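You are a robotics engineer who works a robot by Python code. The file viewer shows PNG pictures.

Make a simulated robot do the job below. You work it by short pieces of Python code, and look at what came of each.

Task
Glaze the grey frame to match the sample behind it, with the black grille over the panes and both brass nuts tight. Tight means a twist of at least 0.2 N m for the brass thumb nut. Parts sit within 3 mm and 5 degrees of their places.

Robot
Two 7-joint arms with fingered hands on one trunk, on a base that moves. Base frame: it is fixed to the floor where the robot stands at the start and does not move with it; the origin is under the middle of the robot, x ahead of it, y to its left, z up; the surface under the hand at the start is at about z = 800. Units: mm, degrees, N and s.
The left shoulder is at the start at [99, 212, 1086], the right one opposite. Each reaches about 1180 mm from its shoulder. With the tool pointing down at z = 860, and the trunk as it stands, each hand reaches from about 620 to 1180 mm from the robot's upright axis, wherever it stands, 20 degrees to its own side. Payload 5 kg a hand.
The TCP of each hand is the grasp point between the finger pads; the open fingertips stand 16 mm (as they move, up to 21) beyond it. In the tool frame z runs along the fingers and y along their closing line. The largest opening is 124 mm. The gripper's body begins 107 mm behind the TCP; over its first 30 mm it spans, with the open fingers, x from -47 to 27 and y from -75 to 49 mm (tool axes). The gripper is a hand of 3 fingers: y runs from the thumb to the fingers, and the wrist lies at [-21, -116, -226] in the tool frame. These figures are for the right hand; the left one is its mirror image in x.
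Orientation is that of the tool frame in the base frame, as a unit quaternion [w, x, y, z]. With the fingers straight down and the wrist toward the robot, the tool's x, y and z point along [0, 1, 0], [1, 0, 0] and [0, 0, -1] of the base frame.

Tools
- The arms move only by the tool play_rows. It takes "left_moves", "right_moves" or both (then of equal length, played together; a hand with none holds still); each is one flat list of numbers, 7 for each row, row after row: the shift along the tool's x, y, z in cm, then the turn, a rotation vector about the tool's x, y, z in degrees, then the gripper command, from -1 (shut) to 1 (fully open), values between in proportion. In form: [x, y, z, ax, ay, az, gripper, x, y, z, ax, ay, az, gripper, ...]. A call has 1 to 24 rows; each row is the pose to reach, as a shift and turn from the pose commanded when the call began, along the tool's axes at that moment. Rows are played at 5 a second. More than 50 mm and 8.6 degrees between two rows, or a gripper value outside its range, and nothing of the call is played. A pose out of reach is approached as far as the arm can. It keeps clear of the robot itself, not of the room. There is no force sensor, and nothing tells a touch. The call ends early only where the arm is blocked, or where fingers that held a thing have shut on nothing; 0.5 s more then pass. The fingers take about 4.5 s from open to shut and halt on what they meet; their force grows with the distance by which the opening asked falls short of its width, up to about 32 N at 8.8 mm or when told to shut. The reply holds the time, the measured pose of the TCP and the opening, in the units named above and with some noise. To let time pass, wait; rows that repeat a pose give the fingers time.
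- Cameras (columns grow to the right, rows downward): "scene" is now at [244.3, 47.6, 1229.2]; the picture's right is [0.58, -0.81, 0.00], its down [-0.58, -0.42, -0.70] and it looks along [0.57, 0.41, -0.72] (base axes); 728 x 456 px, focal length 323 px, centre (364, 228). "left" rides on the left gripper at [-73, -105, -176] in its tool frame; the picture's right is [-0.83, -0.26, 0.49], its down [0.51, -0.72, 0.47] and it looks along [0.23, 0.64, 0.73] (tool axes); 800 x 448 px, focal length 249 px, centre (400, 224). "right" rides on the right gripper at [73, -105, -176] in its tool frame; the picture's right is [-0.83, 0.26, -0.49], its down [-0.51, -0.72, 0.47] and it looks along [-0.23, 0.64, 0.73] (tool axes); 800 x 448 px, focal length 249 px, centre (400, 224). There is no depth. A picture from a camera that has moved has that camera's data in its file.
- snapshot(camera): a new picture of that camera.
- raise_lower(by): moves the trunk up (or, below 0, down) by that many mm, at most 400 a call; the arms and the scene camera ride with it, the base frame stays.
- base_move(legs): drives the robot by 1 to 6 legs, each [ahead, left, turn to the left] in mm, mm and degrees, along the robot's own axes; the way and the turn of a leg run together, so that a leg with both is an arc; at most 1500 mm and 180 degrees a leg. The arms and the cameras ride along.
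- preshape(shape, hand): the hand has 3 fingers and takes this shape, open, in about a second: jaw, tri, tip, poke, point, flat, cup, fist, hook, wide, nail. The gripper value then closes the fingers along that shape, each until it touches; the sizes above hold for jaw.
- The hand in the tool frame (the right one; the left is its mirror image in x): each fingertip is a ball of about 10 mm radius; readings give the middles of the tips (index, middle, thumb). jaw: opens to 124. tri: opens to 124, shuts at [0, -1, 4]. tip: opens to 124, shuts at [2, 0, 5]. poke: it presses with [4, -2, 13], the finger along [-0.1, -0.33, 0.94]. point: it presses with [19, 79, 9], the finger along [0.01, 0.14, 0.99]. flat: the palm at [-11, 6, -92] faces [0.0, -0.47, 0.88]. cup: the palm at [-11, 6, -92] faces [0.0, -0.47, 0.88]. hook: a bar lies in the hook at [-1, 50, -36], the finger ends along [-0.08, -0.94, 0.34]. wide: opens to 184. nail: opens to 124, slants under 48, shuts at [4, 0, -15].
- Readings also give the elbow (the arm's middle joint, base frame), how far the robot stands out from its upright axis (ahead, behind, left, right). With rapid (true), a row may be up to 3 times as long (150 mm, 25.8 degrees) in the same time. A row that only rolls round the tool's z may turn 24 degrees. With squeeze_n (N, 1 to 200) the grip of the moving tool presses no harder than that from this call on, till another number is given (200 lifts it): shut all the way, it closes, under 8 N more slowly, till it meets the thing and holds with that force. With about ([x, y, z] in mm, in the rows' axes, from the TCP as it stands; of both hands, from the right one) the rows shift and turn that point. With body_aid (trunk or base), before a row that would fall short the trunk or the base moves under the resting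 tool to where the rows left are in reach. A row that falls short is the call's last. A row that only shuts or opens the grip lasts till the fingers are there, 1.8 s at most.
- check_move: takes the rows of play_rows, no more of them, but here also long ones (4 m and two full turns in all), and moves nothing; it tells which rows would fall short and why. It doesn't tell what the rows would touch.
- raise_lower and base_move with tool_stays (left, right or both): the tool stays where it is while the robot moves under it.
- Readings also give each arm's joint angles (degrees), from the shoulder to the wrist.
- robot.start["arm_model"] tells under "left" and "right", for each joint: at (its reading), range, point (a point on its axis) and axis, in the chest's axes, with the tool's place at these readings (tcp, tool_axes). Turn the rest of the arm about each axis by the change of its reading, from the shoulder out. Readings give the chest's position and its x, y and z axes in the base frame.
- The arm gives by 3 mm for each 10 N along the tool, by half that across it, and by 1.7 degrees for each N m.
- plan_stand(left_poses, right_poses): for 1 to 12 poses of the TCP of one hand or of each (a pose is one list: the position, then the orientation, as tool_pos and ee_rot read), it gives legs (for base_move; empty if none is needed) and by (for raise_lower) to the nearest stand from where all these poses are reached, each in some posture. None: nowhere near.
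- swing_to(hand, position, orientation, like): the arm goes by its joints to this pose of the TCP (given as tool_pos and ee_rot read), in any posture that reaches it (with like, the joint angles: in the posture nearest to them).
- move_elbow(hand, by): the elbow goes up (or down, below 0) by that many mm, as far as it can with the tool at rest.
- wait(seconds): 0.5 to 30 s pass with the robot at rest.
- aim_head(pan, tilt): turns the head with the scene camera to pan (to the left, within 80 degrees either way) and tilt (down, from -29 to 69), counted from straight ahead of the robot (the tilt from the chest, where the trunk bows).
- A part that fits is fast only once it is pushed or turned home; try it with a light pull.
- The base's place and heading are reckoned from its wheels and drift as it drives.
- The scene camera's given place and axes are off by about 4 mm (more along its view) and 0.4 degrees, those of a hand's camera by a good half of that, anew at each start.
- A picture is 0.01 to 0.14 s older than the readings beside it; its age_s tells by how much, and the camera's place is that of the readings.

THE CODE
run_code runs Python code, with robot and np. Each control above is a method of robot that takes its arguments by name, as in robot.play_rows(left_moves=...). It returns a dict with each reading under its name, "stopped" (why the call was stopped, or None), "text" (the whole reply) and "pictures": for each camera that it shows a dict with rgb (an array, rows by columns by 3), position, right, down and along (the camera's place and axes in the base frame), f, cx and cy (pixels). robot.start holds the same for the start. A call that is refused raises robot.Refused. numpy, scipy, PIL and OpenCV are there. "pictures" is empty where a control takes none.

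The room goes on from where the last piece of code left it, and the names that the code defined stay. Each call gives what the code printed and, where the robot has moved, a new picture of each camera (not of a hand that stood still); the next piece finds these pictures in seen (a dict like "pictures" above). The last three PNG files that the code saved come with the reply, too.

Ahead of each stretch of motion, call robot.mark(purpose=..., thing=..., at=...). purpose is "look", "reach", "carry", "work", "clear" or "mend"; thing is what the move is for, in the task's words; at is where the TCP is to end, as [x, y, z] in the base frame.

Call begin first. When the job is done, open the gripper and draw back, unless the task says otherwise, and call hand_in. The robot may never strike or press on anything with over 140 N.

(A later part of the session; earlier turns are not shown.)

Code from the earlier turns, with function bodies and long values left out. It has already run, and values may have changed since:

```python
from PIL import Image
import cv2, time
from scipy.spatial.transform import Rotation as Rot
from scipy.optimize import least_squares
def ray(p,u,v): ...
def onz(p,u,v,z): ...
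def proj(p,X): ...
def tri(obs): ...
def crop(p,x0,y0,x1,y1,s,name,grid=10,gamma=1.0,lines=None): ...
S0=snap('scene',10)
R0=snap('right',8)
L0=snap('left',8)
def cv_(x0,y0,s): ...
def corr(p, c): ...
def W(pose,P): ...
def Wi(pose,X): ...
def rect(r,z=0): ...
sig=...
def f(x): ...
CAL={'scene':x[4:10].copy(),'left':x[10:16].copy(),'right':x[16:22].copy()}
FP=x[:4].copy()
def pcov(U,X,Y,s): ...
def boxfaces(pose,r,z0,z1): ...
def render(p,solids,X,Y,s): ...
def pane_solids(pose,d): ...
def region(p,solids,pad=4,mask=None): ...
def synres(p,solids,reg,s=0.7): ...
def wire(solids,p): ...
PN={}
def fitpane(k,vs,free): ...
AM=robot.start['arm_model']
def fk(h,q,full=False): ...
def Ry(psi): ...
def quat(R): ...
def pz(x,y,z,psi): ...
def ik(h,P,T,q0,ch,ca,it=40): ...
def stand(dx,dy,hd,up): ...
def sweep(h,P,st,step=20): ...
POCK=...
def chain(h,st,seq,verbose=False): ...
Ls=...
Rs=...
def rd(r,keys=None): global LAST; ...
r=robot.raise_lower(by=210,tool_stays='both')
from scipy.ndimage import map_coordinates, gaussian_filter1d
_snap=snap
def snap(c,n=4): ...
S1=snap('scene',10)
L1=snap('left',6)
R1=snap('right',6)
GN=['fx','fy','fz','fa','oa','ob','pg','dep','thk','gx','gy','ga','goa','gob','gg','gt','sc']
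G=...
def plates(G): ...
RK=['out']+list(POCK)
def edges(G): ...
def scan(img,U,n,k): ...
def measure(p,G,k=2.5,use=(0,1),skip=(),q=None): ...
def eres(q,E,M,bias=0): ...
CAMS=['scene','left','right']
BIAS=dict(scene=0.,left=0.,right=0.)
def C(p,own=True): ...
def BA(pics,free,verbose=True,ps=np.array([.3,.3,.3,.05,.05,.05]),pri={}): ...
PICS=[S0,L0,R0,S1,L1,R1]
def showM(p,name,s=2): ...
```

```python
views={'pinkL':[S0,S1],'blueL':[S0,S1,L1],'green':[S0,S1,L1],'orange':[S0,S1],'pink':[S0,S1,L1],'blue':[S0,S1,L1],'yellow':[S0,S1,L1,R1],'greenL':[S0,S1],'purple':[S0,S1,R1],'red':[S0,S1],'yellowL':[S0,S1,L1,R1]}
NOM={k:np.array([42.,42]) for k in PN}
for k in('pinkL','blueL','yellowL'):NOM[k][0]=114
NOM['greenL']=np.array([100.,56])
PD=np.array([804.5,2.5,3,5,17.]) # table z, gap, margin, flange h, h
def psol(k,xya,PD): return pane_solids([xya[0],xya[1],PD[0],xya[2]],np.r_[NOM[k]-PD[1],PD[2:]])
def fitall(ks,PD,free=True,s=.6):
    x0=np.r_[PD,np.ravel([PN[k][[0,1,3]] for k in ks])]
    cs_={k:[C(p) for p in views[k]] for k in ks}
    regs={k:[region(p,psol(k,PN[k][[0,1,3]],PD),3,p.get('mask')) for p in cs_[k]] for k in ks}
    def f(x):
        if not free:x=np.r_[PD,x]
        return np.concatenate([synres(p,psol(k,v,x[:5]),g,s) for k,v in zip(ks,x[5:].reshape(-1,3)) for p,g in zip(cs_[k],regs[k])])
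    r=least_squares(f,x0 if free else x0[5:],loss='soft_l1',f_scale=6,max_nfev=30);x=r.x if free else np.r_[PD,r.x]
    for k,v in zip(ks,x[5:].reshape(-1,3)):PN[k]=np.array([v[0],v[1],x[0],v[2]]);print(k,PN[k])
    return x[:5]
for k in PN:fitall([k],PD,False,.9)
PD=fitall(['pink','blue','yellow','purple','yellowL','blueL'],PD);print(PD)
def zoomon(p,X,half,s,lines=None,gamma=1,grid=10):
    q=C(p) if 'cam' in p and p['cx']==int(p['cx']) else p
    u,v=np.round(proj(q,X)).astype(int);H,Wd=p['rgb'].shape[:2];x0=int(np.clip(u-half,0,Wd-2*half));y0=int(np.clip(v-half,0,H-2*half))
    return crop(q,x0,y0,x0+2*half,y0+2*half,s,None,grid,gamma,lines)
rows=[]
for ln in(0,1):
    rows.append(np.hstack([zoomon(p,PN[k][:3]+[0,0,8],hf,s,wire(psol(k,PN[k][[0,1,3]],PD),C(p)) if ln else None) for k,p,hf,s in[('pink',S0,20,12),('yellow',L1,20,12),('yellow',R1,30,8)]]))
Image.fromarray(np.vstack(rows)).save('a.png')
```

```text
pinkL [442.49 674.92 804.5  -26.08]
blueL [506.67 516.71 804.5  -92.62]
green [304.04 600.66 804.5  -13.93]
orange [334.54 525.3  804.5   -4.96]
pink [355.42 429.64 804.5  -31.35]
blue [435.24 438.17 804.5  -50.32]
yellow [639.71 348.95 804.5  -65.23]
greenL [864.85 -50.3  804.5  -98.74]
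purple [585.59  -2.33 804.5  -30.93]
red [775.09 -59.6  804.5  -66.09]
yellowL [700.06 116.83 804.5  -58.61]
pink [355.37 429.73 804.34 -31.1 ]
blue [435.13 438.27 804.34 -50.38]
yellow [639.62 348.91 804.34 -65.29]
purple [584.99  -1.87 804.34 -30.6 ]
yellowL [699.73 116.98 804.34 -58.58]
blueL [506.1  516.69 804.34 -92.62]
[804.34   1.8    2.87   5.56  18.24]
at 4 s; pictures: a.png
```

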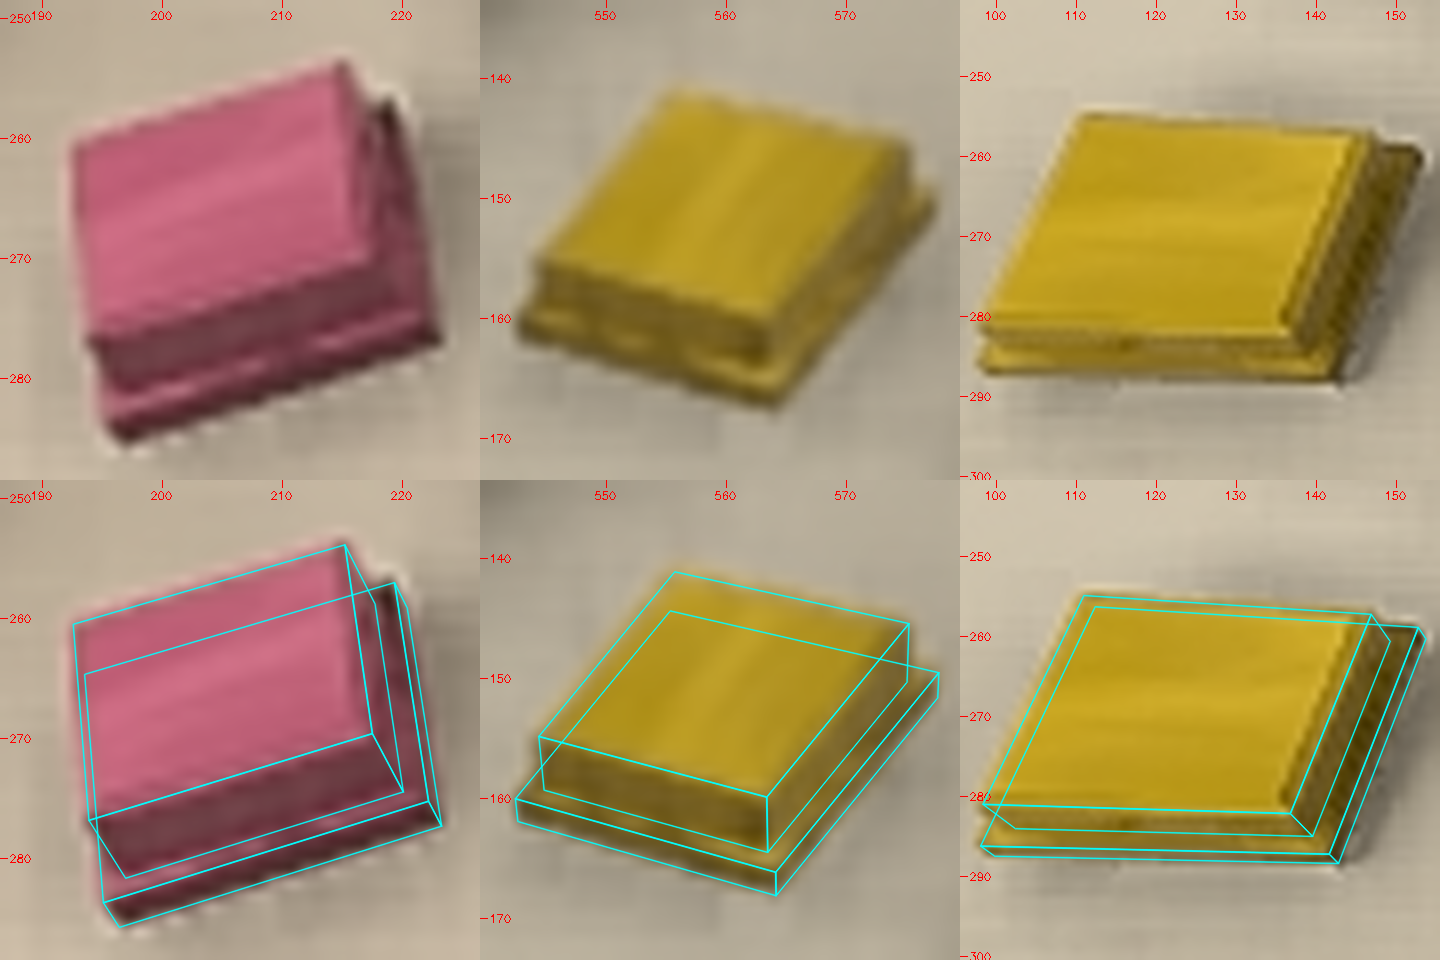

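```python
LOG=[]
def toolpose(h,r=None):
    r=r or LAST;q=r[h+'_ee_rot'];return np.array(r[h+'_tool_pos'],float),Rot.from_quat([q[1],q[2],q[3],q[0]]).as_matrix()
def yaw(T): return np.degrees(np.arctan2(T[1,1]-T[0,0],T[0,1]+T[1,0]))
def tilt(T): return np.degrees(T[:2,2])
GRIP={'left':124.,'right':124.};PSI={'left':0.,'right':0.}
def gval(w): return float(np.clip(w/62-1,-1,1))
def plan(h,wps,v=42,om=8.0,blend=35,cur=None,acc=2.0):
    """wps: (x,y,z,psi,opening[,speed]) -> list of 5-vectors"""
    P,T=cur or tp(h);ps=yaw(T);ps+=360*round((PSI[h]-ps)/360)
    K=[np.r_[P,ps,GRIP[h]]]+[np.array(w[:5],float) for w in wps];V=[w[5] if len(w)>5 else v for w in wps]
    D=[K[0]];S=[V[0]];tt=np.linspace(0,1,41)[1:]
    for i in range(1,len(K)):
        a=D[-1]
        if i==len(K)-1: D+=[a+(K[i]-a)*t for t in tt];S+=[V[i-1]]*40
        else:
            l0=np.linalg.norm((K[i]-K[i-1])[:3])+1e-6;l1=np.linalg.norm((K[i+1]-K[i])[:3])+1e-6
            b0=K[i]+(K[i-1]-K[i])*min(.5,blend/l0);b1=K[i]+(K[i+1]-K[i])*min(.5,blend/l1)
            D+=[a+(b0-a)*t for t in tt]+[(1-t)**2*b0+2*t*(1-t)*K[i]+t*t*b1 for t in tt];S+=[V[i-1]]*40+list(V[i-1]+(V[i]-V[i-1])*tt)
    D=np.array(D);d=np.diff(D,axis=0);s=np.r_[0,np.cumsum(np.maximum(np.linalg.norm(d[:,:3],axis=1)/S[1:],abs(d[:,3])/om)+1e-9)]
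    n=int(np.ceil(s[-1]+acc-1e-3));t=(np.arange(n)+.5);w=np.minimum(1,np.minimum(t,n-t)/max(acc,.4));u=np.cumsum(w)/w.sum()*s[-1]
    return np.stack([np.interp(u,s,D[:,j]) for j in range(5)],1)
def torows(h,pts,cur=None,Tl=None):
    P,T=cur or tp(h);out=[];E0=Rot.from_matrix(Ry(yaw(T)).T@T).as_rotvec();E1=np.zeros(3) if Tl is None else np.asarray(Tl)
    for i,w in enumerate(pts):
        k=min(1,(i+1)/min(len(pts),4));R=Ry(w[3])@Rot.from_rotvec(E0*(1-k)+E1*k).as_matrix()
        out+=list(T.T@(w[:3]-P)/10)+list(np.degrees(Rot.from_matrix(T.T@R).as_rotvec()))+[gval(w[4])]
    return [float(round(a,4)) for a in out]
def tp(h): return toolpose(h)
def status(h):
    P,T=tp(h);print(h,'t',LAST['time_s'],'stop',LAST['stopped'],'pos',P,'read',LAST[h+'_tool_pos'],'psi %.2f'%yaw(T),'tilt',tilt(T),'w',LAST[h+'_grip_width'],'\n tips',LAST[h+'_fingertips'],'q',LAST[h+'_joint angles'],'chest',LAST['chest position'])
def play(h,pts,cur=None,Tl=None,**kw):
    global LAST
    rows=torows(h,pts,cur,Tl);r=robot.play_rows(**{h+'_moves':rows},**kw);LAST=r;GRIP[h]=pts[-1][4];PSI[h]=pts[-1][3]
    LOG.append((h,np.array(pts[-1]),{k:v for k,v in r.items() if k!='pictures'},{c:{k:v for k,v in p.items() if k!='rgb'} for c,p in r['pictures'].items()}));status(h);return r
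def check(h,pts): print(len(pts),'rows:',robot.check_move(**{h+'_moves':torows(h,pts)})['text'])
def mark(p,t,at): robot.mark(purpose=p,thing=t,at=[float(round(a,1)) for a in at[:3]])
pts=plan('right',[(850,-48,990,-8.7,75),(865,-47,875,-8.7,62)],blend=80)
check('right',pts)
mark('reach','large green pane',[865,-47,829]);r=play('right',pts);print(r['text'])
```

```text
11 rows: every row is in reach
right fingertips at the last pose, as now bent (base frame): [[938.0, -48.0, 873.0], [935.0, -73.0, 872.0], [795.0, -36.0, 875.0]]
right t 6.5 stop None pos [866.6 -47.3 877.3] read [866.6, -47.3, 877.3] psi -8.76 tilt [ 0.16 -0.01] w 60.3 
 tips [[6.8, 40.1, 5.3], [-14.3, 40.2, 4.0], [-0.4, -38.6, 3.0]] q [90.3, 26.5, -81.0, 83.0, 36.3, -72.3, 70.9] chest [36.4, 0.4, 1302.9]
time_s: 6.5
left_tool_pos: [431.8, 624.3, 1058.7]
left_ee_rot: [0.0, 0.707, 0.707, 0.0]
left_grip_width: 123.4
left_shape: jaw
left_fingertips: [[-9.1, 70.0, 3.7], [16.0, 70.6, 4.4], [0.1, -72.2, 2.5]]
left_joint angles: [2.9, 47.6, 54.2, 122.6, 66.4, -94.5, -3.7]
left_elbow: [-19.5, 584.9, 1004.9]
right_tool_pos: [866.6, -47.3, 877.3]
right_ee_rot: [0.001, 0.759, 0.651, 0.001]
right_grip_width: 60.3
right_shape: jaw
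right_fingertips: [[6.8, 40.1, 5.3], [-14.3, 40.2, 4.0], [-0.4, -38.6, 3.0]]
right_joint angles: [90.3, 26.5, -81.0, 83.0, 36.3, -72.3, 70.9]
right_elbow: [470.8, -392.0, 1138.5]
right joints allow a turn about the tool's z of: [110.0, -130.0]
trunk travel left (down, up): [-485.0, 79.0]
robot x, y, heading: [-0.4, 2.0, 0.2]
stands out: [949.0, 260.0, 713.0, 480.0]
chest position: [36.4, 0.4, 1302.9]
chest axes: [[0.9292, 0.0, -0.3695], [0.0, 1.0, 0.0], [0.3695, 0.0, 0.9292]]
head pan, tilt: [35.6, 45.7]
at 6 s; pictures: scene, right
```

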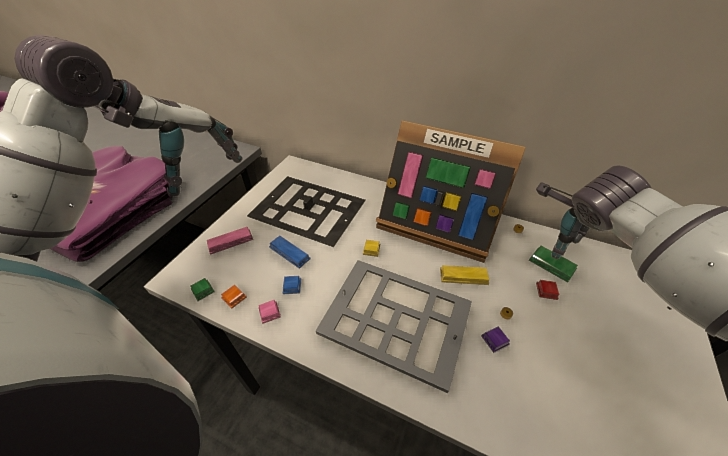

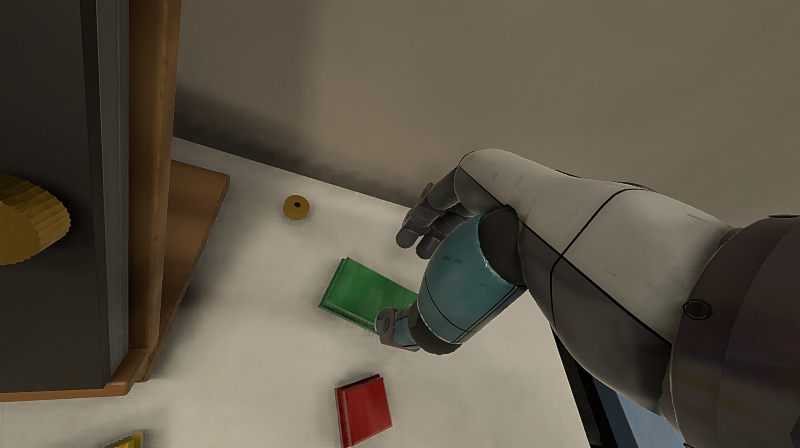

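```python
R2=snap('right',6);S2=snap('scene',8)
def camM(p):
    M=np.stack([p['right'],p['down'],p['along']],1);U,_,Vt=np.linalg.svd(M);return U@Vt
def mount(h,r,p):
    P,T=toolpose(h,r);return T.T@(p['position']-P),T.T@camM(p)
for h,r_,p in[('right',robot.start,robot.start['pictures']['right']),('right',robot.start,R0),('right',LAST,LAST['pictures']['right'] if 'right' in LAST['pictures'] else R2),('right',LAST,R2),('left',robot.start,L0)]:
    a,b=mount(h,r_,p);print(h,a,(b.T*100).ravel())
print(LAST['pictures'].keys())
a=crop(C(R2),270,180,470,448,4,None,20);b=crop(C(R2),270,180,470,448,4,None,20,1,sum([wire(psol(k,PN[k][[0,1,3]],PD),C(R2)) for k in('greenL','red')],[]))
Image.fromarray(np.hstack([a,b])).save('a.png')
```

```text
right [  73.9 -103.4 -176.4] [-83.06  26.22 -49.14 -50.68 -72.15  47.17 -23.09  64.08  73.22]
right [  73.9 -103.4 -176.4] [-83.06  26.22 -49.14 -50.68 -72.15  47.17 -23.09  64.08  73.22]
right [  73.46 -102.79 -176.07] [-82.91  26.22 -49.38 -50.85 -72.07  47.12 -23.23  64.18  73.08]
right [  73.46 -102.79 -176.07] [-82.91  26.22 -49.38 -50.85 -72.07  47.12 -23.23  64.18  73.08]
left [ -73.2 -104.5 -175.8] [-83.04 -26.22  49.16  50.72 -72.09  47.22  23.06  64.15  73.17]
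dict_keys([])
at 6 s; pictures: a.png
```

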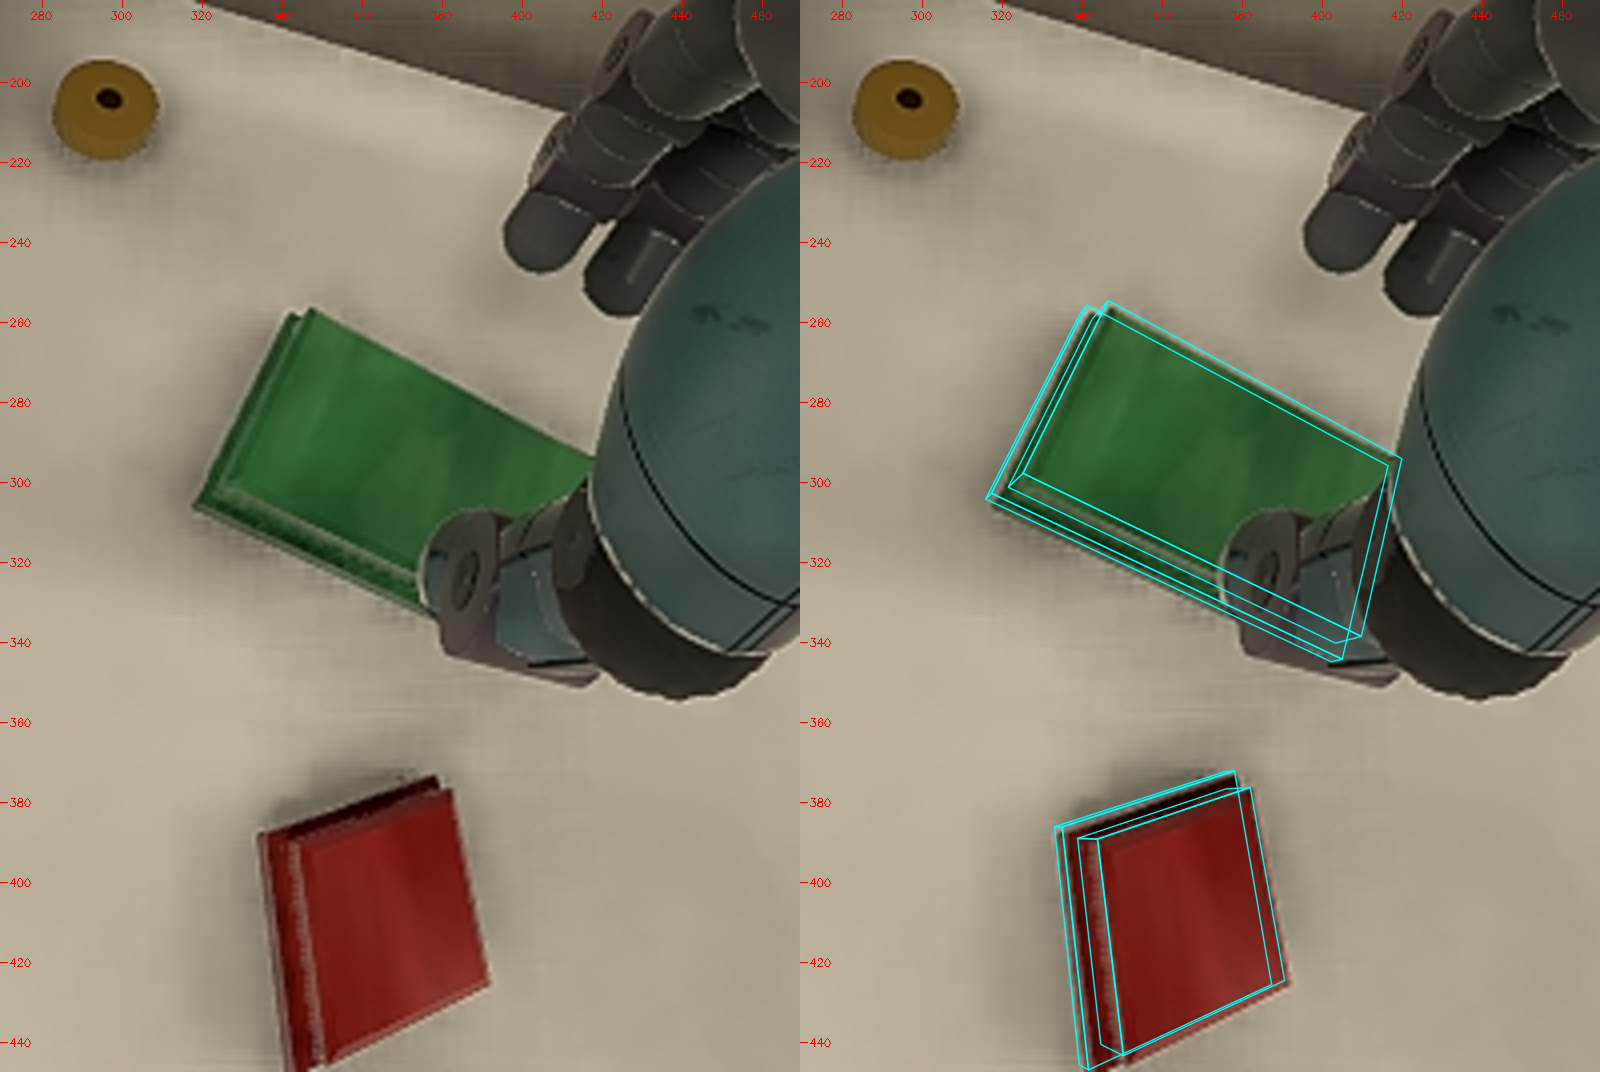

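```python
MT={'right':(np.array([73.2,-104.6,-176.]),mount('right',robot.start,R0)[1]),'left':(np.array([-73.2,-104.6,-176.]),mount('left',robot.start,L0)[1])}
def toolfrom(p):
    a,b=MT[p['cam']];T=camM(p)@b.T;return p['position']-T@a,T
def polymask(p,polys):
    m=np.zeros(p['rgb'].shape[:2],np.uint8)
    for P in polys:cv2.fillPoly(m,[np.array(P,np.int32)],1)
    return m
def fitcircle(p,c,r,a0,a1):
    for it in range(3):
        P=[]
        for a in np.radians(np.linspace(a0,a1,25)):
            n=np.array([np.cos(a),np.sin(a)]);t,I=scan(p['rgb'],(np.array(c)+r*n)[None],n,2.5);g=gaussian_filter1d(I[0].mean(-1),2.5,order=1);ix=8+np.argmax(g[8:-8]);P.append(c+(r+t[ix])*n)
        P=np.array(P);z=least_squares(lambda z:np.hypot(*(P-z[:2]).T)-z[2],np.r_[c,r],loss='soft_l1',f_scale=.3).x;c,r=z[:2],z[2]
    return c,r
def tipproj(p,tip,q=None):
    P,T=toolfrom(p);return proj(q or C(p),P+T@np.array(tip))
tips=LAST['right_fingertips']
print(fitcircle(R2,[404.3,238.5],8.7,40,200),fitcircle(R2,[424.5,249],8.7,80,200),[ (tipproj(R2,t),tipproj(R2,t,corr(R2,np.zeros(6)))) for t in tips[:2]])
print(toolfrom(R2)[0],toolfrom(R1)[0],toolfrom(R0)[0],toolfrom(L1)[0],toolfrom(L0)[0])
def ball(X,r,q):
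    d=X-q['position'];d/=np.linalg.norm(d);u=np.cross(d,[0,0,1.]);u/=np.linalg.norm(u);w=np.cross(d,u);a=np.linspace(0,2*np.pi,40)[:,None];return X+r*(np.cos(a)*u+np.sin(a)*w)
def tipl(p,tips,q): P,T=toolfrom(p);return [ball(P+T@np.array(t),10,q) for t in tips]
tl=robot.start['left_fingertips'];tr=robot.start['right_fingertips']
def tw(p,t):P,T=toolfrom(p);return P+T@np.array(t)
A=[zoomon(R2,tw(R2,tips[0]),30,8,tipl(R2,tips,C(R2)),.7),zoomon(R1,tw(R1,tr[0]),30,8,tipl(R1,tr,C(R1)),.7),zoomon(L1,tw(L1,tl[0]),30,8,tipl(L1,tl,C(L1)),.7)]
B=[zoomon(S0,tw(R0,tr[0]),30,8,tipl(R0,tr,C(S0)),.7),zoomon(S0,tw(R0,tr[2]),30,8,tipl(R0,tr,C(S0)),.7),zoomon(S0,tw(L0,tl[2]),30,8,tipl(L0,tl,C(S0)),.7)]
Image.fromarray(np.vstack([np.hstack(A),np.hstack(B)])).save('a.png')
```

```text
(array([404.87, 238.28]), np.float64(9.634815094747614)) (array([425.15, 249.1 ]), np.float64(9.795936629549004)) [(array([405.04, 236.59]), array([403.64, 238.78])), (array([423.64, 246.5 ]), array([422.09, 248.72]))]
[868.62 -47.73 877.69] [ 674.92   81.87 1085.31] [ 673.5   82.3 1086.6] [ 431.33  623.28 1057.43] [ 432.5  623.9 1057.7]
at 6 s; pictures: a.png
```

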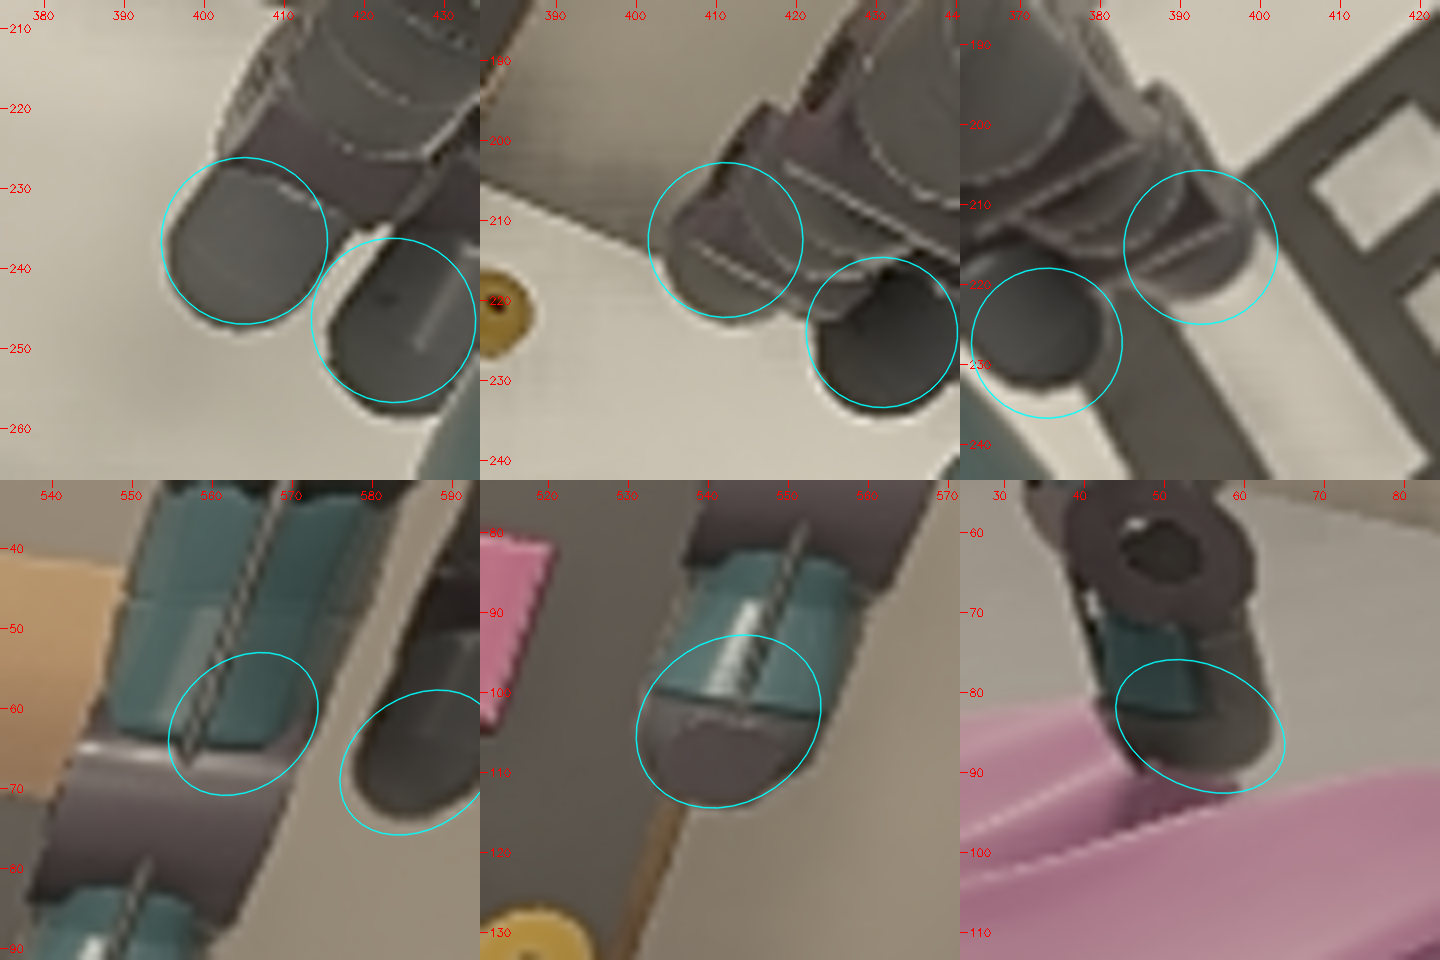

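```python
def arcpts(p,c,r,a0,a1):
    P=[]
    for a in np.radians(np.linspace(a0,a1,12)):
        n=np.array([np.cos(a),np.sin(a)]);t,I=scan(p['rgb'],(np.array(c)+r*n)[None],n,2.);g=gaussian_filter1d(I[0].mean(-1),2.5,order=1);ix=8+np.argmax(g[8:-8]);P.append(c+(r+t[ix])*n)
    return np.array(P)
R2['balls']=[(tw(R2,tips[0]),arcpts(R2,[404.7,238.3],9.4,40,200)),(tw(R2,tips[1]),arcpts(R2,[425,249],9.5,80,200))]
R1['balls']=[(tw(R1,tr[0]),arcpts(R1,[411.5,214.3],8.5,70,190)),(tw(R1,tr[1]),arcpts(R1,[431,226],8.6,30,200))]
L1['balls']=[(tw(L1,tl[0]),arcpts(L1,[391.3,213.5],8.5,-10,110)),(tw(L1,tl[1]),arcpts(L1,[372.3,224.8],8.5,-20,150))]
S0['balls']=[(tw(R0,tr[1]),arcpts(S0,[585.5,68],7.7,60,200))]
def seepane(k,p,mask=None,s=.6):
    q=C(p);sol=psol(k,PN[k][[0,1,3]],PD);off=np.zeros(2)
    def sh(o):w=dict(q);w['cx']=q['cx']+o[0];w['cy']=q['cy']+o[1];return w
    for s_ in(1.5,s):
        g=region(sh(off),sol,4,mask);off=least_squares(lambda o:synres(sh(o),sol,g,s_),off,loss='soft_l1',f_scale=6).x
    p.setdefault('pts',{})[k]=proj(q,[PN[k][0],PN[k][1],PD[0]+12])+off;return off
R2['mask']=polymask(R2,[[(372,322),(378,305),(400,304),(414,297),(420,250),(480,200),(800,200),(800,448),(480,448),(420,356),(376,346)]])
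for k in('greenL','red'):print(k,seepane(k,R2,R2['mask']))
for k in views:
    for p in views[k]:seepane(k,p)
def BA(pics,free,verbose=True,ps=np.array([.3,.3,.3,.04,.04,.04]),pri={}):
    nf=len(free);LK=sorted({k for p in pics for k in p.get('pts',{})});n0=nf+22+2*len(LK)
    x0=np.r_[[G[k] for k in free],np.ravel([CAL[c] for c in CAMS]),[BIAS[c] for c in CAMS],9.2,np.ravel([PN[k][:2] for k in LK]),np.ravel([p.get('d',np.zeros(6)) for p in pics])]
    def blocks(x):
        g=dict(G);g.update(zip(free,x));E=edges(g);cal=x[nf:nf+18].reshape(3,6);b=x[nf+18:nf+21];D=x[n0:].reshape(-1,6);B=[];LM=dict(zip(LK,x[nf+22:n0].reshape(-1,2)))
        for p,d in zip(pics,D):
            ci=CAMS.index(p['cam']);q=corr(p,cal[ci]+d);res=[d/ps]
            if len(p.get('M',[])):e=eres(q,E,p['M'],b[ci]);res.append(np.sign(e)*np.sqrt(np.log1p((e/.35)**2))*.35/.5)
            for k,u in p.get('pts',{}).items():res.append((proj(q,[*LM[k],g['fz']-g['thk']+12])-u)/.3)
            for X,P in p.get('balls',[]):
                dd=q['along']+np.outer((P[:,0]-q['cx'])/q['f'],q['right'])+np.outer((P[:,1]-q['cy'])/q['f'],q['down']);dd/=np.linalg.norm(dd,axis=1)[:,None]
                res.append((np.linalg.norm(np.cross(dd,X-q['position']),axis=1)-x[nf+21])/1.5)
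            B.append(np.concatenate(res))
        return B+[np.concatenate([cal[i]/sig[c] for i,c in enumerate(CAMS)]+[b/.2,[(x[nf+21]-9.2)/.4]]+[[(g[k]-m)/s for k,(m,s) in pri.items()]])]
    f=lambda x:np.concatenate(blocks(x));ed=np.r_[0,np.cumsum([len(b) for b in blocks(x0)])]
    def jac(x):
        f0=f(x);J=np.zeros((len(f0),len(x)));h=1e-5
        for i in range(n0):y=x.copy();y[i]+=h;J[:,i]=(f(y)-f0)/h
        for j in range(6):
            y=x.copy();y[n0+j::6]+=h;d=(f(y)-f0)/h
            for i in range(len(pics)):J[ed[i]:ed[i+1],n0+6*i+j]=d[ed[i]:ed[i+1]]
        return J
    r=least_squares(f,x0,jac,x_scale='jac',max_nfev=25);x=r.x;sd=np.sqrt(np.diag(np.linalg.pinv(r.jac.T@r.jac)))
    G.update(zip(free,x));PD[0]=G['fz']-G['thk']
    for k,v in zip(LK,x[nf+22:n0].reshape(-1,2)):PN[k][:2]=v;PN[k][2]=PD[0]
    for i,c in enumerate(CAMS):CAL[c]=x[nf+6*i:nf+6*i+6].copy();BIAS[c]=x[nf+18+i]
    for p,d in zip(pics,x[n0:].reshape(-1,6)):p['d']=d.copy()
    if verbose:
        print(' '.join('%s=%.3f(%.2f)'%(k,G[k],s) for k,s in zip(free,sd)),'rball %.2f'%x[nf+21])
        for i,c in enumerate(CAMS):print(c,CAL[c],sd[nf+6*i:nf+6*i+6],round(BIAS[c],2))
        for p in pics[-8:]:print(p['cam'],len(p.get('M',[])),np.median(abs(eres(C(p),edges(G),p['M'],BIAS[p['cam']]))).round(2) if len(p.get('M',[])) else '',p['d'])
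S2['M']=measure(S2,G,2);PICS+=[R2,S2]
BA(PICS,GN)
for k in PN:print(k,PN[k])
def tp(h):
    p=robot.snapshot(camera=h)['pictures'][h];p=dict(p);p['cam']=h;return toolfrom(p)
status('right')
```

```text
greenL [0.73 1.68]
red [1.07 1.34]
fx=507.279(0.63) fy=191.847(0.35) fz=817.781(0.82) fa=11.074(0.06) oa=208.497(0.25) ob=284.476(0.31) pg=-0.070(0.05) dep=8.100(0.13) thk=15.876(0.17) gx=663.089(0.86) gy=596.427(0.44) ga=191.286(0.06) goa=208.878(0.36) gob=284.728(0.37) gg=-4.612(0.19) gt=4.167(0.23) sc=1.002(0.00) rball 9.08
scene [ 3.32  3.13  1.48 -0.03  0.07 -0.11] [0.75 0.62 0.69 0.04 0.05 0.05] -0.13
left [-1.14  0.7   0.08 -0.21 -0.24 -0.34] [0.55 0.54 0.85 0.05 0.05 0.05] -0.2
right [-1.17  0.65  2.02 -0.02 -0.15  0.11] [0.55 0.49 0.97 0.07 0.09 0.06] 0.06
scene 846 0.11 [ 0.01 -0.13  0.18  0.    0.   -0.  ]
left 1036 0.09 [ 0.    0.03 -0.41 -0.02  0.02  0.02]
right 373 0.12 [ 0.27  0.15  0.4   0.01  0.06 -0.01]
scene 558 0.09 [-0.03  0.05 -0.13 -0.    0.   -0.  ]
left 1047 0.09 [-0.04 -0.01  0.42  0.01 -0.03 -0.03]
right 370 0.12 [ 0.02  0.22 -0.42 -0.04 -0.04 -0.01]
right 0  [-0.33 -0.35  0.05  0.03 -0.02  0.02]
scene 568 0.09 [ 0.06  0.11 -0.04  0.   -0.    0.  ]
pinkL [441.49 673.92 801.91 -26.08]
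blueL [505.84 516.56 801.91 -92.62]
green [303.35 600.03 801.91 -13.93]
orange [334.03 524.4  801.91  -4.96]
pink [355.28 429.27 801.91 -31.1 ]
blue [435.12 437.89 801.91 -50.38]
yellow [640.44 348.8  801.91 -65.29]
greenL [866.23 -51.12 801.91 -98.74]
purple [586.65  -3.33 801.91 -30.6 ]
red [776.32 -60.65 801.91 -66.09]
yellowL [701.62 116.52 801.91 -58.58]
right t 6.5 stop None pos [868.62 -47.73 877.69] read [866.6, -47.3, 877.3] psi -8.72 tilt [ 0.21 -0.17] w 60.3 
 tips [[6.8, 40.1, 5.3], [-14.3, 40.2, 4.0], [-0.4, -38.6, 3.0]] q [90.3, 26.5, -81.0, 83.0, 36.3, -72.3, 70.9] chest [36.4, 0.4, 1302.9]
at 6 s; pictures: none, as the robot has not moved
```

```python
GC={'right':np.array([-2,.8,0]),'left':np.array([2,.8,0])}
def hold(h,w,n=1,**kw):
    global LAST
    r=robot.play_rows(**{h+'_moves':[0,0,0,0,0,0,gval(w)]*n},**kw);LAST=r;GRIP[h]=w;status(h);return r
t=np.r_[PN['greenL'][:2],820.7]-Ry(-8.7)@GC['right']
mark('reach','large green pane',t)
play('right',plan('right',[(*t,-8.7,62)],v=22,acc=1.5))
if np.linalg.norm(tp('right')[0]-t)<2: hold('right',0,1,squeeze_n=12)
print(t)
```

```text
right t 7.9 stop None pos [864.21 -48.69 819.5 ] read [863.2, -47.7, 819.7] psi -8.80 tilt [ 0.02 -0.11] w 61.6 
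 tips [[6.8, 40.1, 5.3], [-15.2, 40.3, 5.0], [-0.4, -42.1, 2.9]] q [87.1, 25.7, -82.5, 80.2, 33.3, -68.3, 72.3] chest [36.6, 0.3, 1302.5]
right t 9.7 stop None pos [863.94 -48.57 819.75] read [862.9, -47.5, 819.9] psi -8.77 tilt [-0.02 -0.12] w 42.6 
 tips [[8.2, 26.4, 4.7], [-15.9, 26.9, 5.2], [-0.3, -38.1, 4.8]] q [87.1, 25.7, -82.5, 80.2, 33.3, -68.3, 72.3] chest [36.5, 0.4, 1302.5]
[865.74 -49.03 820.7 ]
at 10 s; pictures: scene, right
```

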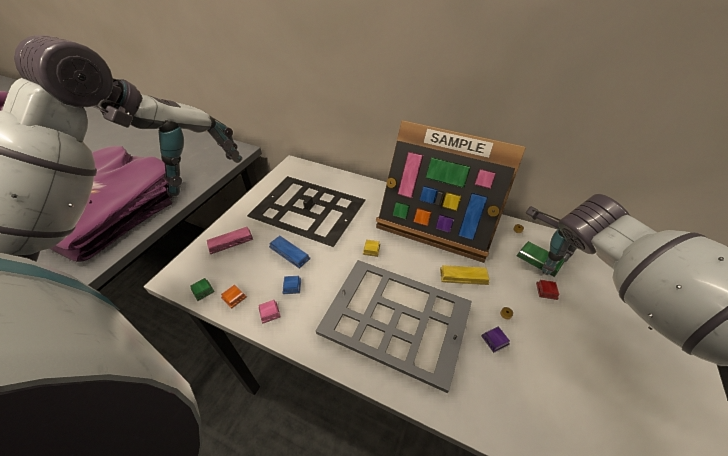

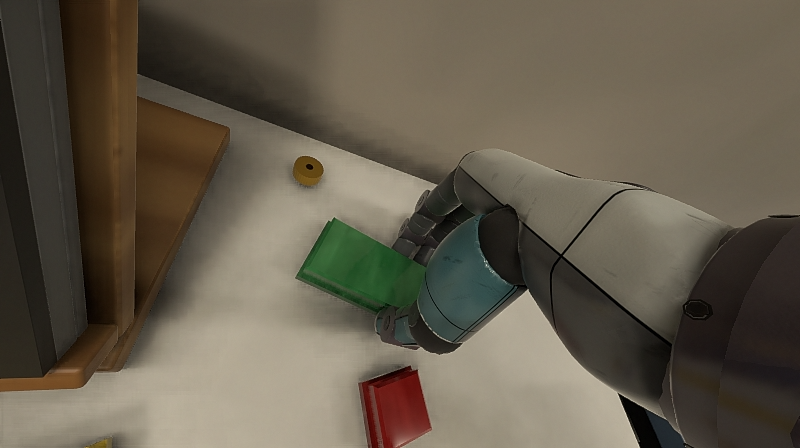

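```python
R3=snap('right',5)
R3['mask']=polymask(R3,[[(372,322),(378,303),(400,302),(414,295),(420,266),(392,252),(388,240),(420,190),(800,200),(800,448),(480,448),(420,356),(376,346)]])
def fit1(k,ps,v0,free=(0,1,3),ss=(2,1,.6),pad=5):
    v=np.array(v0,float);free=list(free);qs=[C(p) for p in ps]
    so_=lambda w:pane_solids(w,np.r_[NOM[k]-PD[1],PD[2:]])
    for s in ss:
        gs=[region(q,so_(v),pad+int(2*s),q.get('mask')) for q in qs]
        def f(y):w=v.copy();w[free]=y;return np.concatenate([synres(q,so_(w),g,s) for q,g in zip(qs,gs)])
        v[free]=least_squares(f,v[free],loss='soft_l1',f_scale=6,max_nfev=30).x
    return v,so_(v)
v,sol=fit1('greenL',[R3],PN['greenL']-[6,-1,0,0]);print(v,PN['greenL'])
v2,sol2=fit1('red',[R3,R2],PN['red'],(0,1,2,3));print(v2,PN['red'])
a=crop(C(R3),280,190,460,370,4,None,20);b=crop(C(R3),280,190,460,370,4,None,20,1,wire(sol,C(R3))+tipl(R3,LAST['right_fingertips'],C(R3)))
Image.fromarray(np.hstack([a,b])).save('a.png')
S3=snap('scene',5);Image.fromarray(np.hstack([zoomon(S3,v[:3],30,10),zoomon(S3,v[:3],30,10,wire(sol,C(S3))+tipl(R3,LAST['right_fingertips'],C(S3)))])).save('b.png')
```

```text
[860.48 -23.22 801.91 -97.4 ] [866.23 -51.12 801.91 -98.74]
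[775.67 -62.1  798.82 -65.17] [776.32 -60.65 801.91 -66.09]
at 10 s; pictures: a.png, b.png
```

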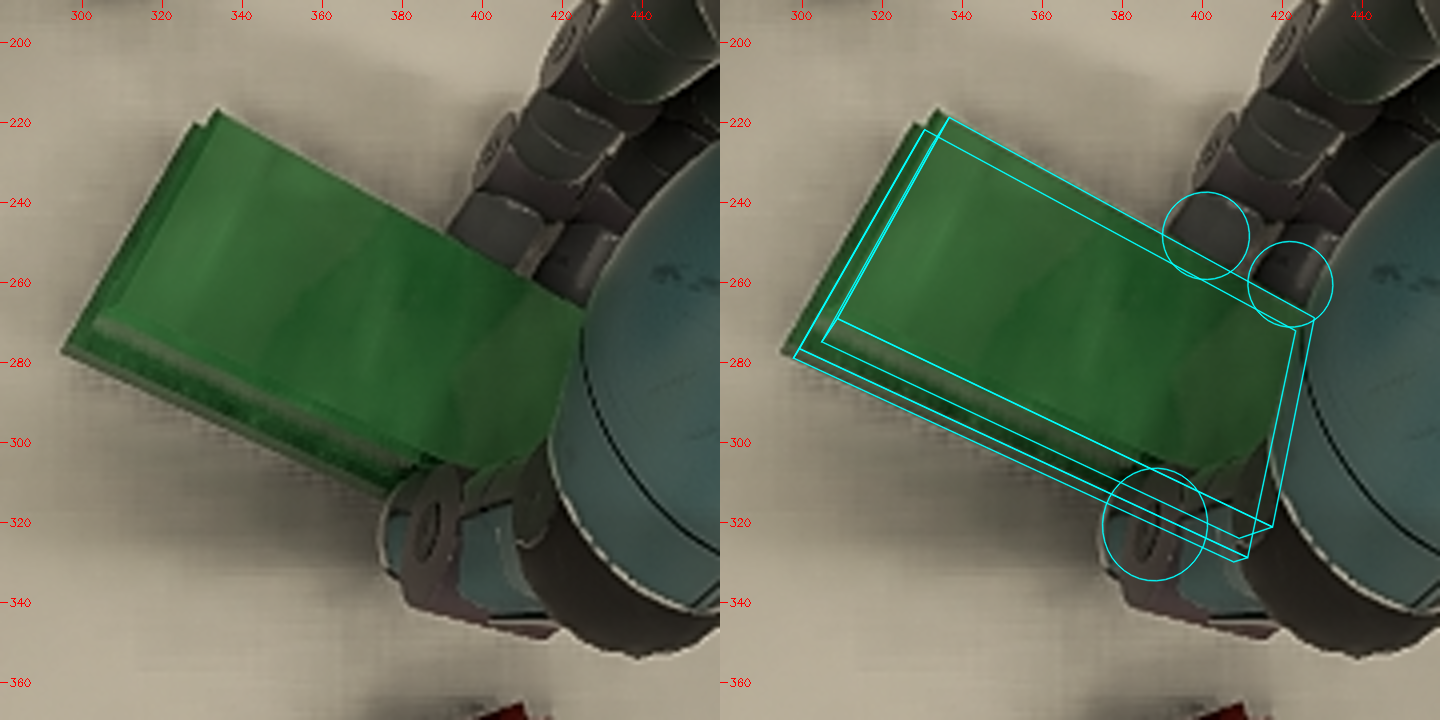

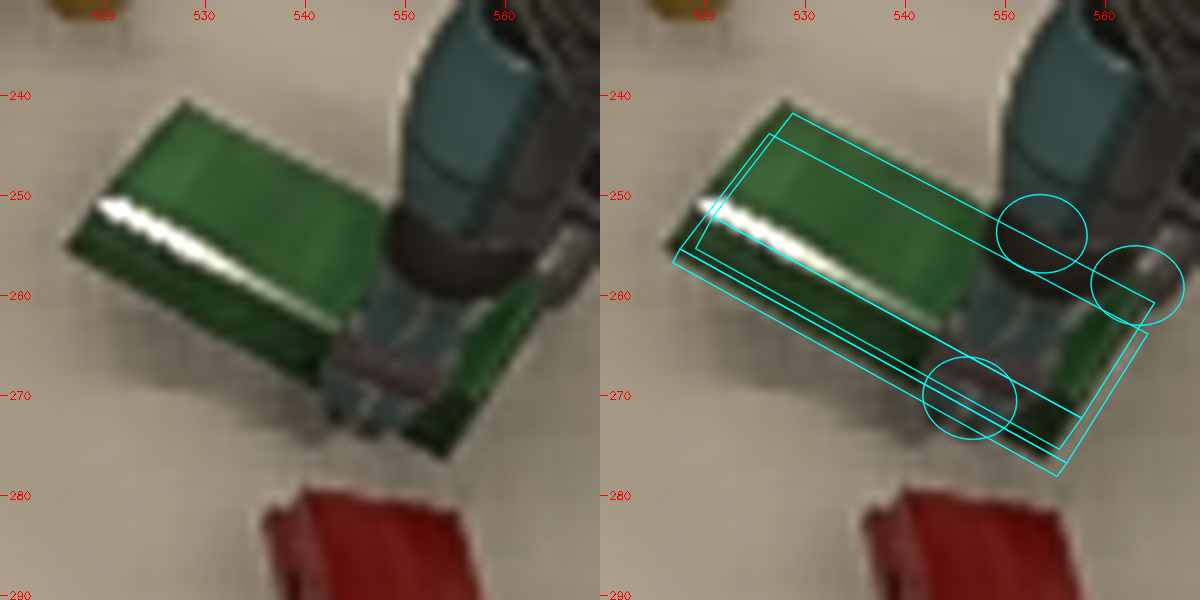

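```python
def sol6(k,v):
    # v: x,y,z(bottom centre),yaw,roll(about long/own x),pitch(about own y)
    R=Rot.from_euler('ZYX',[v[3],v[5],v[4]],degrees=True).as_matrix()
    return [[((f@R.T)+v[:3],R@n) for f,n in s] for s in pane_solids([0,0,0,0],np.r_[NOM[k]-PD[1],PD[2:]])]
def fit6(k,ps,v0,free=range(6),ss=(1.5,.6),pad=4,so_=None):
    v=np.array(v0,float);free=list(free);qs=[C(p) for p in ps];so_=so_ or (lambda w:sol6(k,w))
    for s in ss:
        gs=[region(q,so_(v),pad+int(2*s),q.get('mask')) for q in qs]
        def f(y):w=v.copy();w[free]=y;return np.concatenate([synres(q,so_(w),g,s) for q,g in zip(qs,gs)])
        v[free]=least_squares(f,v[free],loss='soft_l1',f_scale=6,max_nfev=30).x
    return v,so_(v)
S3['mask']=polymask(S3,[[(541,268),(543,262),(547,256),(547,240),(590,230),(590,263),(564,263),(562,258),(556,262),(554,270),(548,277),(541,276)]])
R3['mask']=polymask(R3,[[(370,322),(378,302),(400,302),(412,295),(418,268),(388,252),(388,240),(420,190),(800,200),(800,448),(480,448),(420,356),(376,346)]])
v,sol=fit6('greenL',[R3,S3],np.r_[v,0,0]+[0,3,3,0,0,0]);print(v)
a=crop(C(R3),280,190,460,370,4,None,20,.6);b=crop(C(R3),280,190,460,370,4,None,20,1,wire(sol,C(R3))+tipl(R3,LAST['right_fingertips'],C(R3)))
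Image.fromarray(np.hstack([a,b])).save('a.png')
Image.fromarray(np.hstack([zoomon(S3,v[:3]+[0,0,40],60,6,None,.7),zoomon(S3,v[:3],30,12,wire(sol,C(S3))+tipl(R3,LAST['right_fingertips'],C(S3)))])).save('b.png')
print(LAST['text'])
```

```text
[861.34 -20.52 801.39 -97.17   1.15   0.16]
time_s: 9.7
left_tool_pos: [431.7, 624.3, 1058.7]
left_ee_rot: [0.0, 0.707, 0.707, 0.0]
left_grip_width: 123.4
left_shape: jaw
left_fingertips: [[-9.1, 70.0, 3.7], [16.0, 70.6, 4.4], [0.1, -72.2, 2.5]]
left_joint angles: [2.9, 47.6, 54.2, 122.6, 66.4, -94.5, -3.6]
left_elbow: [-21.7, 582.6, 1002.6]
right_tool_pos: [862.9, -47.5, 819.9]
right_ee_rot: [0.001, 0.759, 0.651, 0.001]
right_grip_width: 42.6
right_shape: jaw
right_fingertips: [[8.2, 26.4, 4.7], [-15.9, 26.9, 5.2], [-0.3, -38.1, 4.8]]
right_joint angles: [87.1, 25.7, -82.5, 80.2, 33.3, -68.3, 72.3]
right_elbow: [463.3, -384.2, 1115.8]
right joints allow a turn about the tool's z of: [110.0, -120.0]
trunk travel left (down, up): [-485.0, 79.0]
robot x, y, heading: [-0.4, 2.0, 0.2]
stands out: [937.0, 260.0, 713.0, 473.0]
chest position: [36.5, 0.4, 1302.5]
chest axes: [[0.9289, 0.0, -0.3702], [0.0, 1.0, 0.0], [0.3702, 0.0, 0.9289]]
head pan, tilt: [35.6, 45.7]
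at 10 s; pictures: a.png, b.png
```

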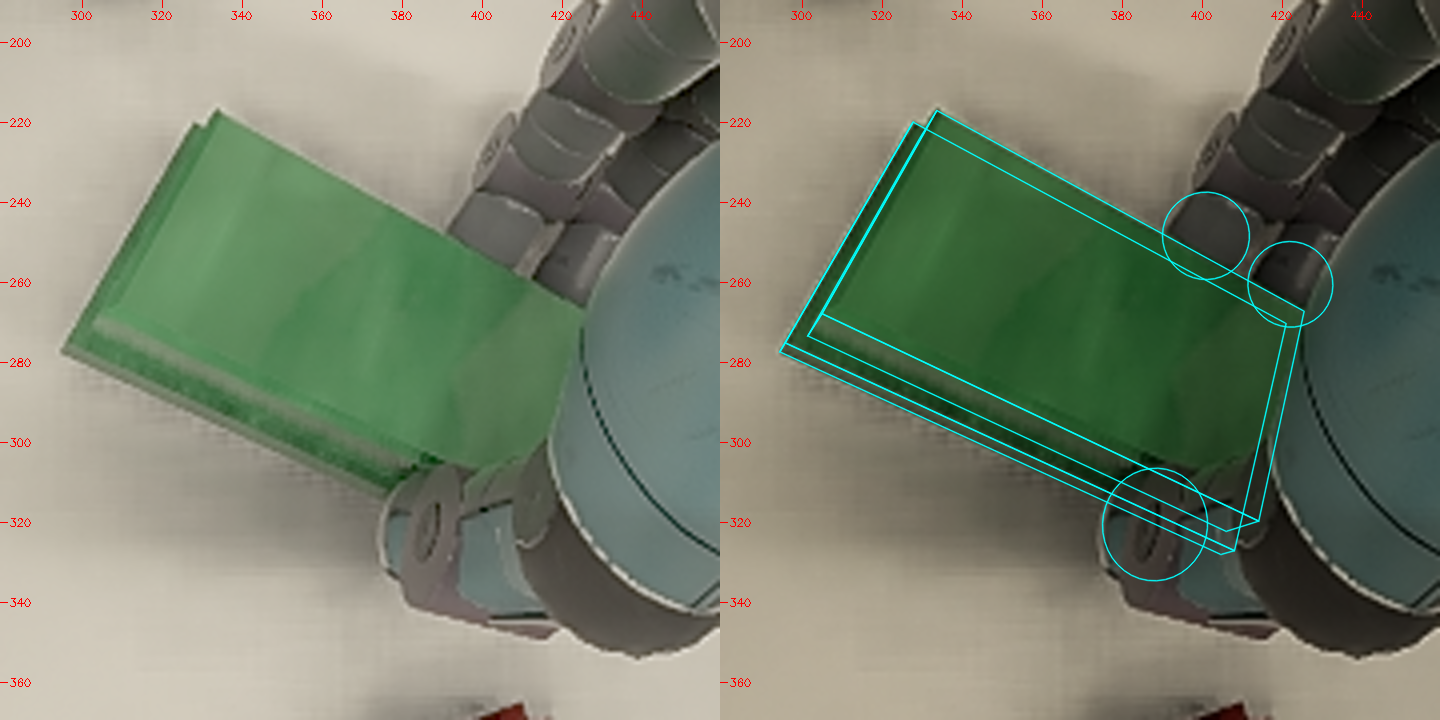

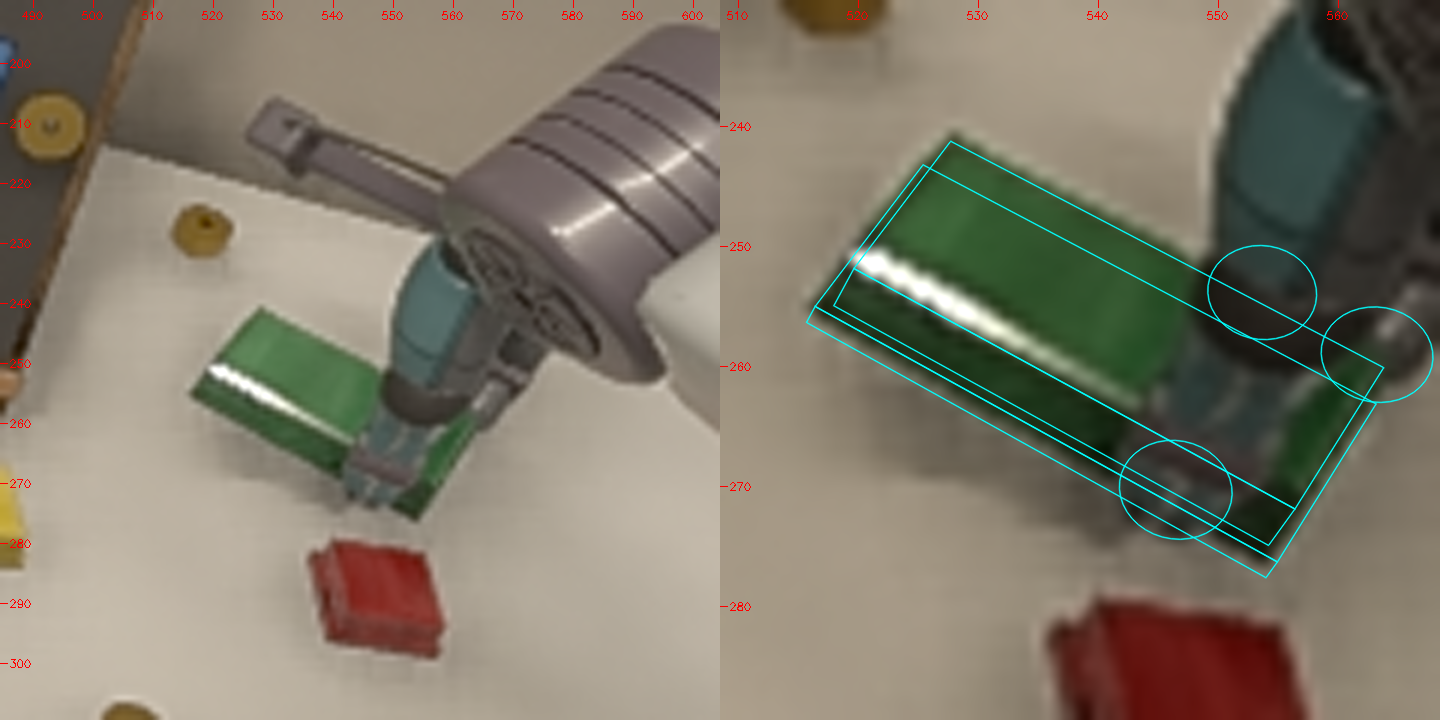

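```python
PN['greenL']=np.r_[v[:2],PD[0],v[3]]
for p in PICS:p.get('pts',{}).pop('greenL',None)
t=np.r_[v[:2],822.]-Ry(-7.5)@GC['right']
mark('mend','large green pane',t)
hold('right',62,1)
R4=snap('right',3);R4['mask']=R3['mask'];v4,sol=fit1('greenL',[R4],PN['greenL']);print(v4)
if np.linalg.norm(v4[:2]-v[:2])<4:
    play('right',plan('right',[(*t,-7.5,62)],v=18,acc=1.))
print(t)
```

```text
right t 11.2 stop None pos [864.21 -48.64 819.77] read [863.2, -47.6, 819.9] psi -8.81 tilt [ 0.05 -0.13] w 62.5 
 tips [[8.0, 39.8, 5.4], [-15.4, 40.6, 5.1], [0.0, -43.2, 3.3]] q [87.1, 25.7, -82.5, 80.2, 33.2, -68.3, 72.3] chest [36.6, 0.4, 1302.5]
[860.94 -20.47 801.91 -97.25]
right t 12.3 stop None pos [861.46 -17.84 820.41] read [861.6, -17.8, 822.7] psi -7.58 tilt [-0.09  0.3 ] w 62.0 
 tips [[8.0, 39.8, 5.4], [-15.4, 40.6, 5.1], [-0.6, -42.0, 3.3]] q [86.9, 23.2, -82.1, 79.4, 33.1, -69.1, 72.0] chest [36.5, 0.2, 1302.5]
[860.81 -18.44 822.  ]
at 12 s; pictures: scene, right
```

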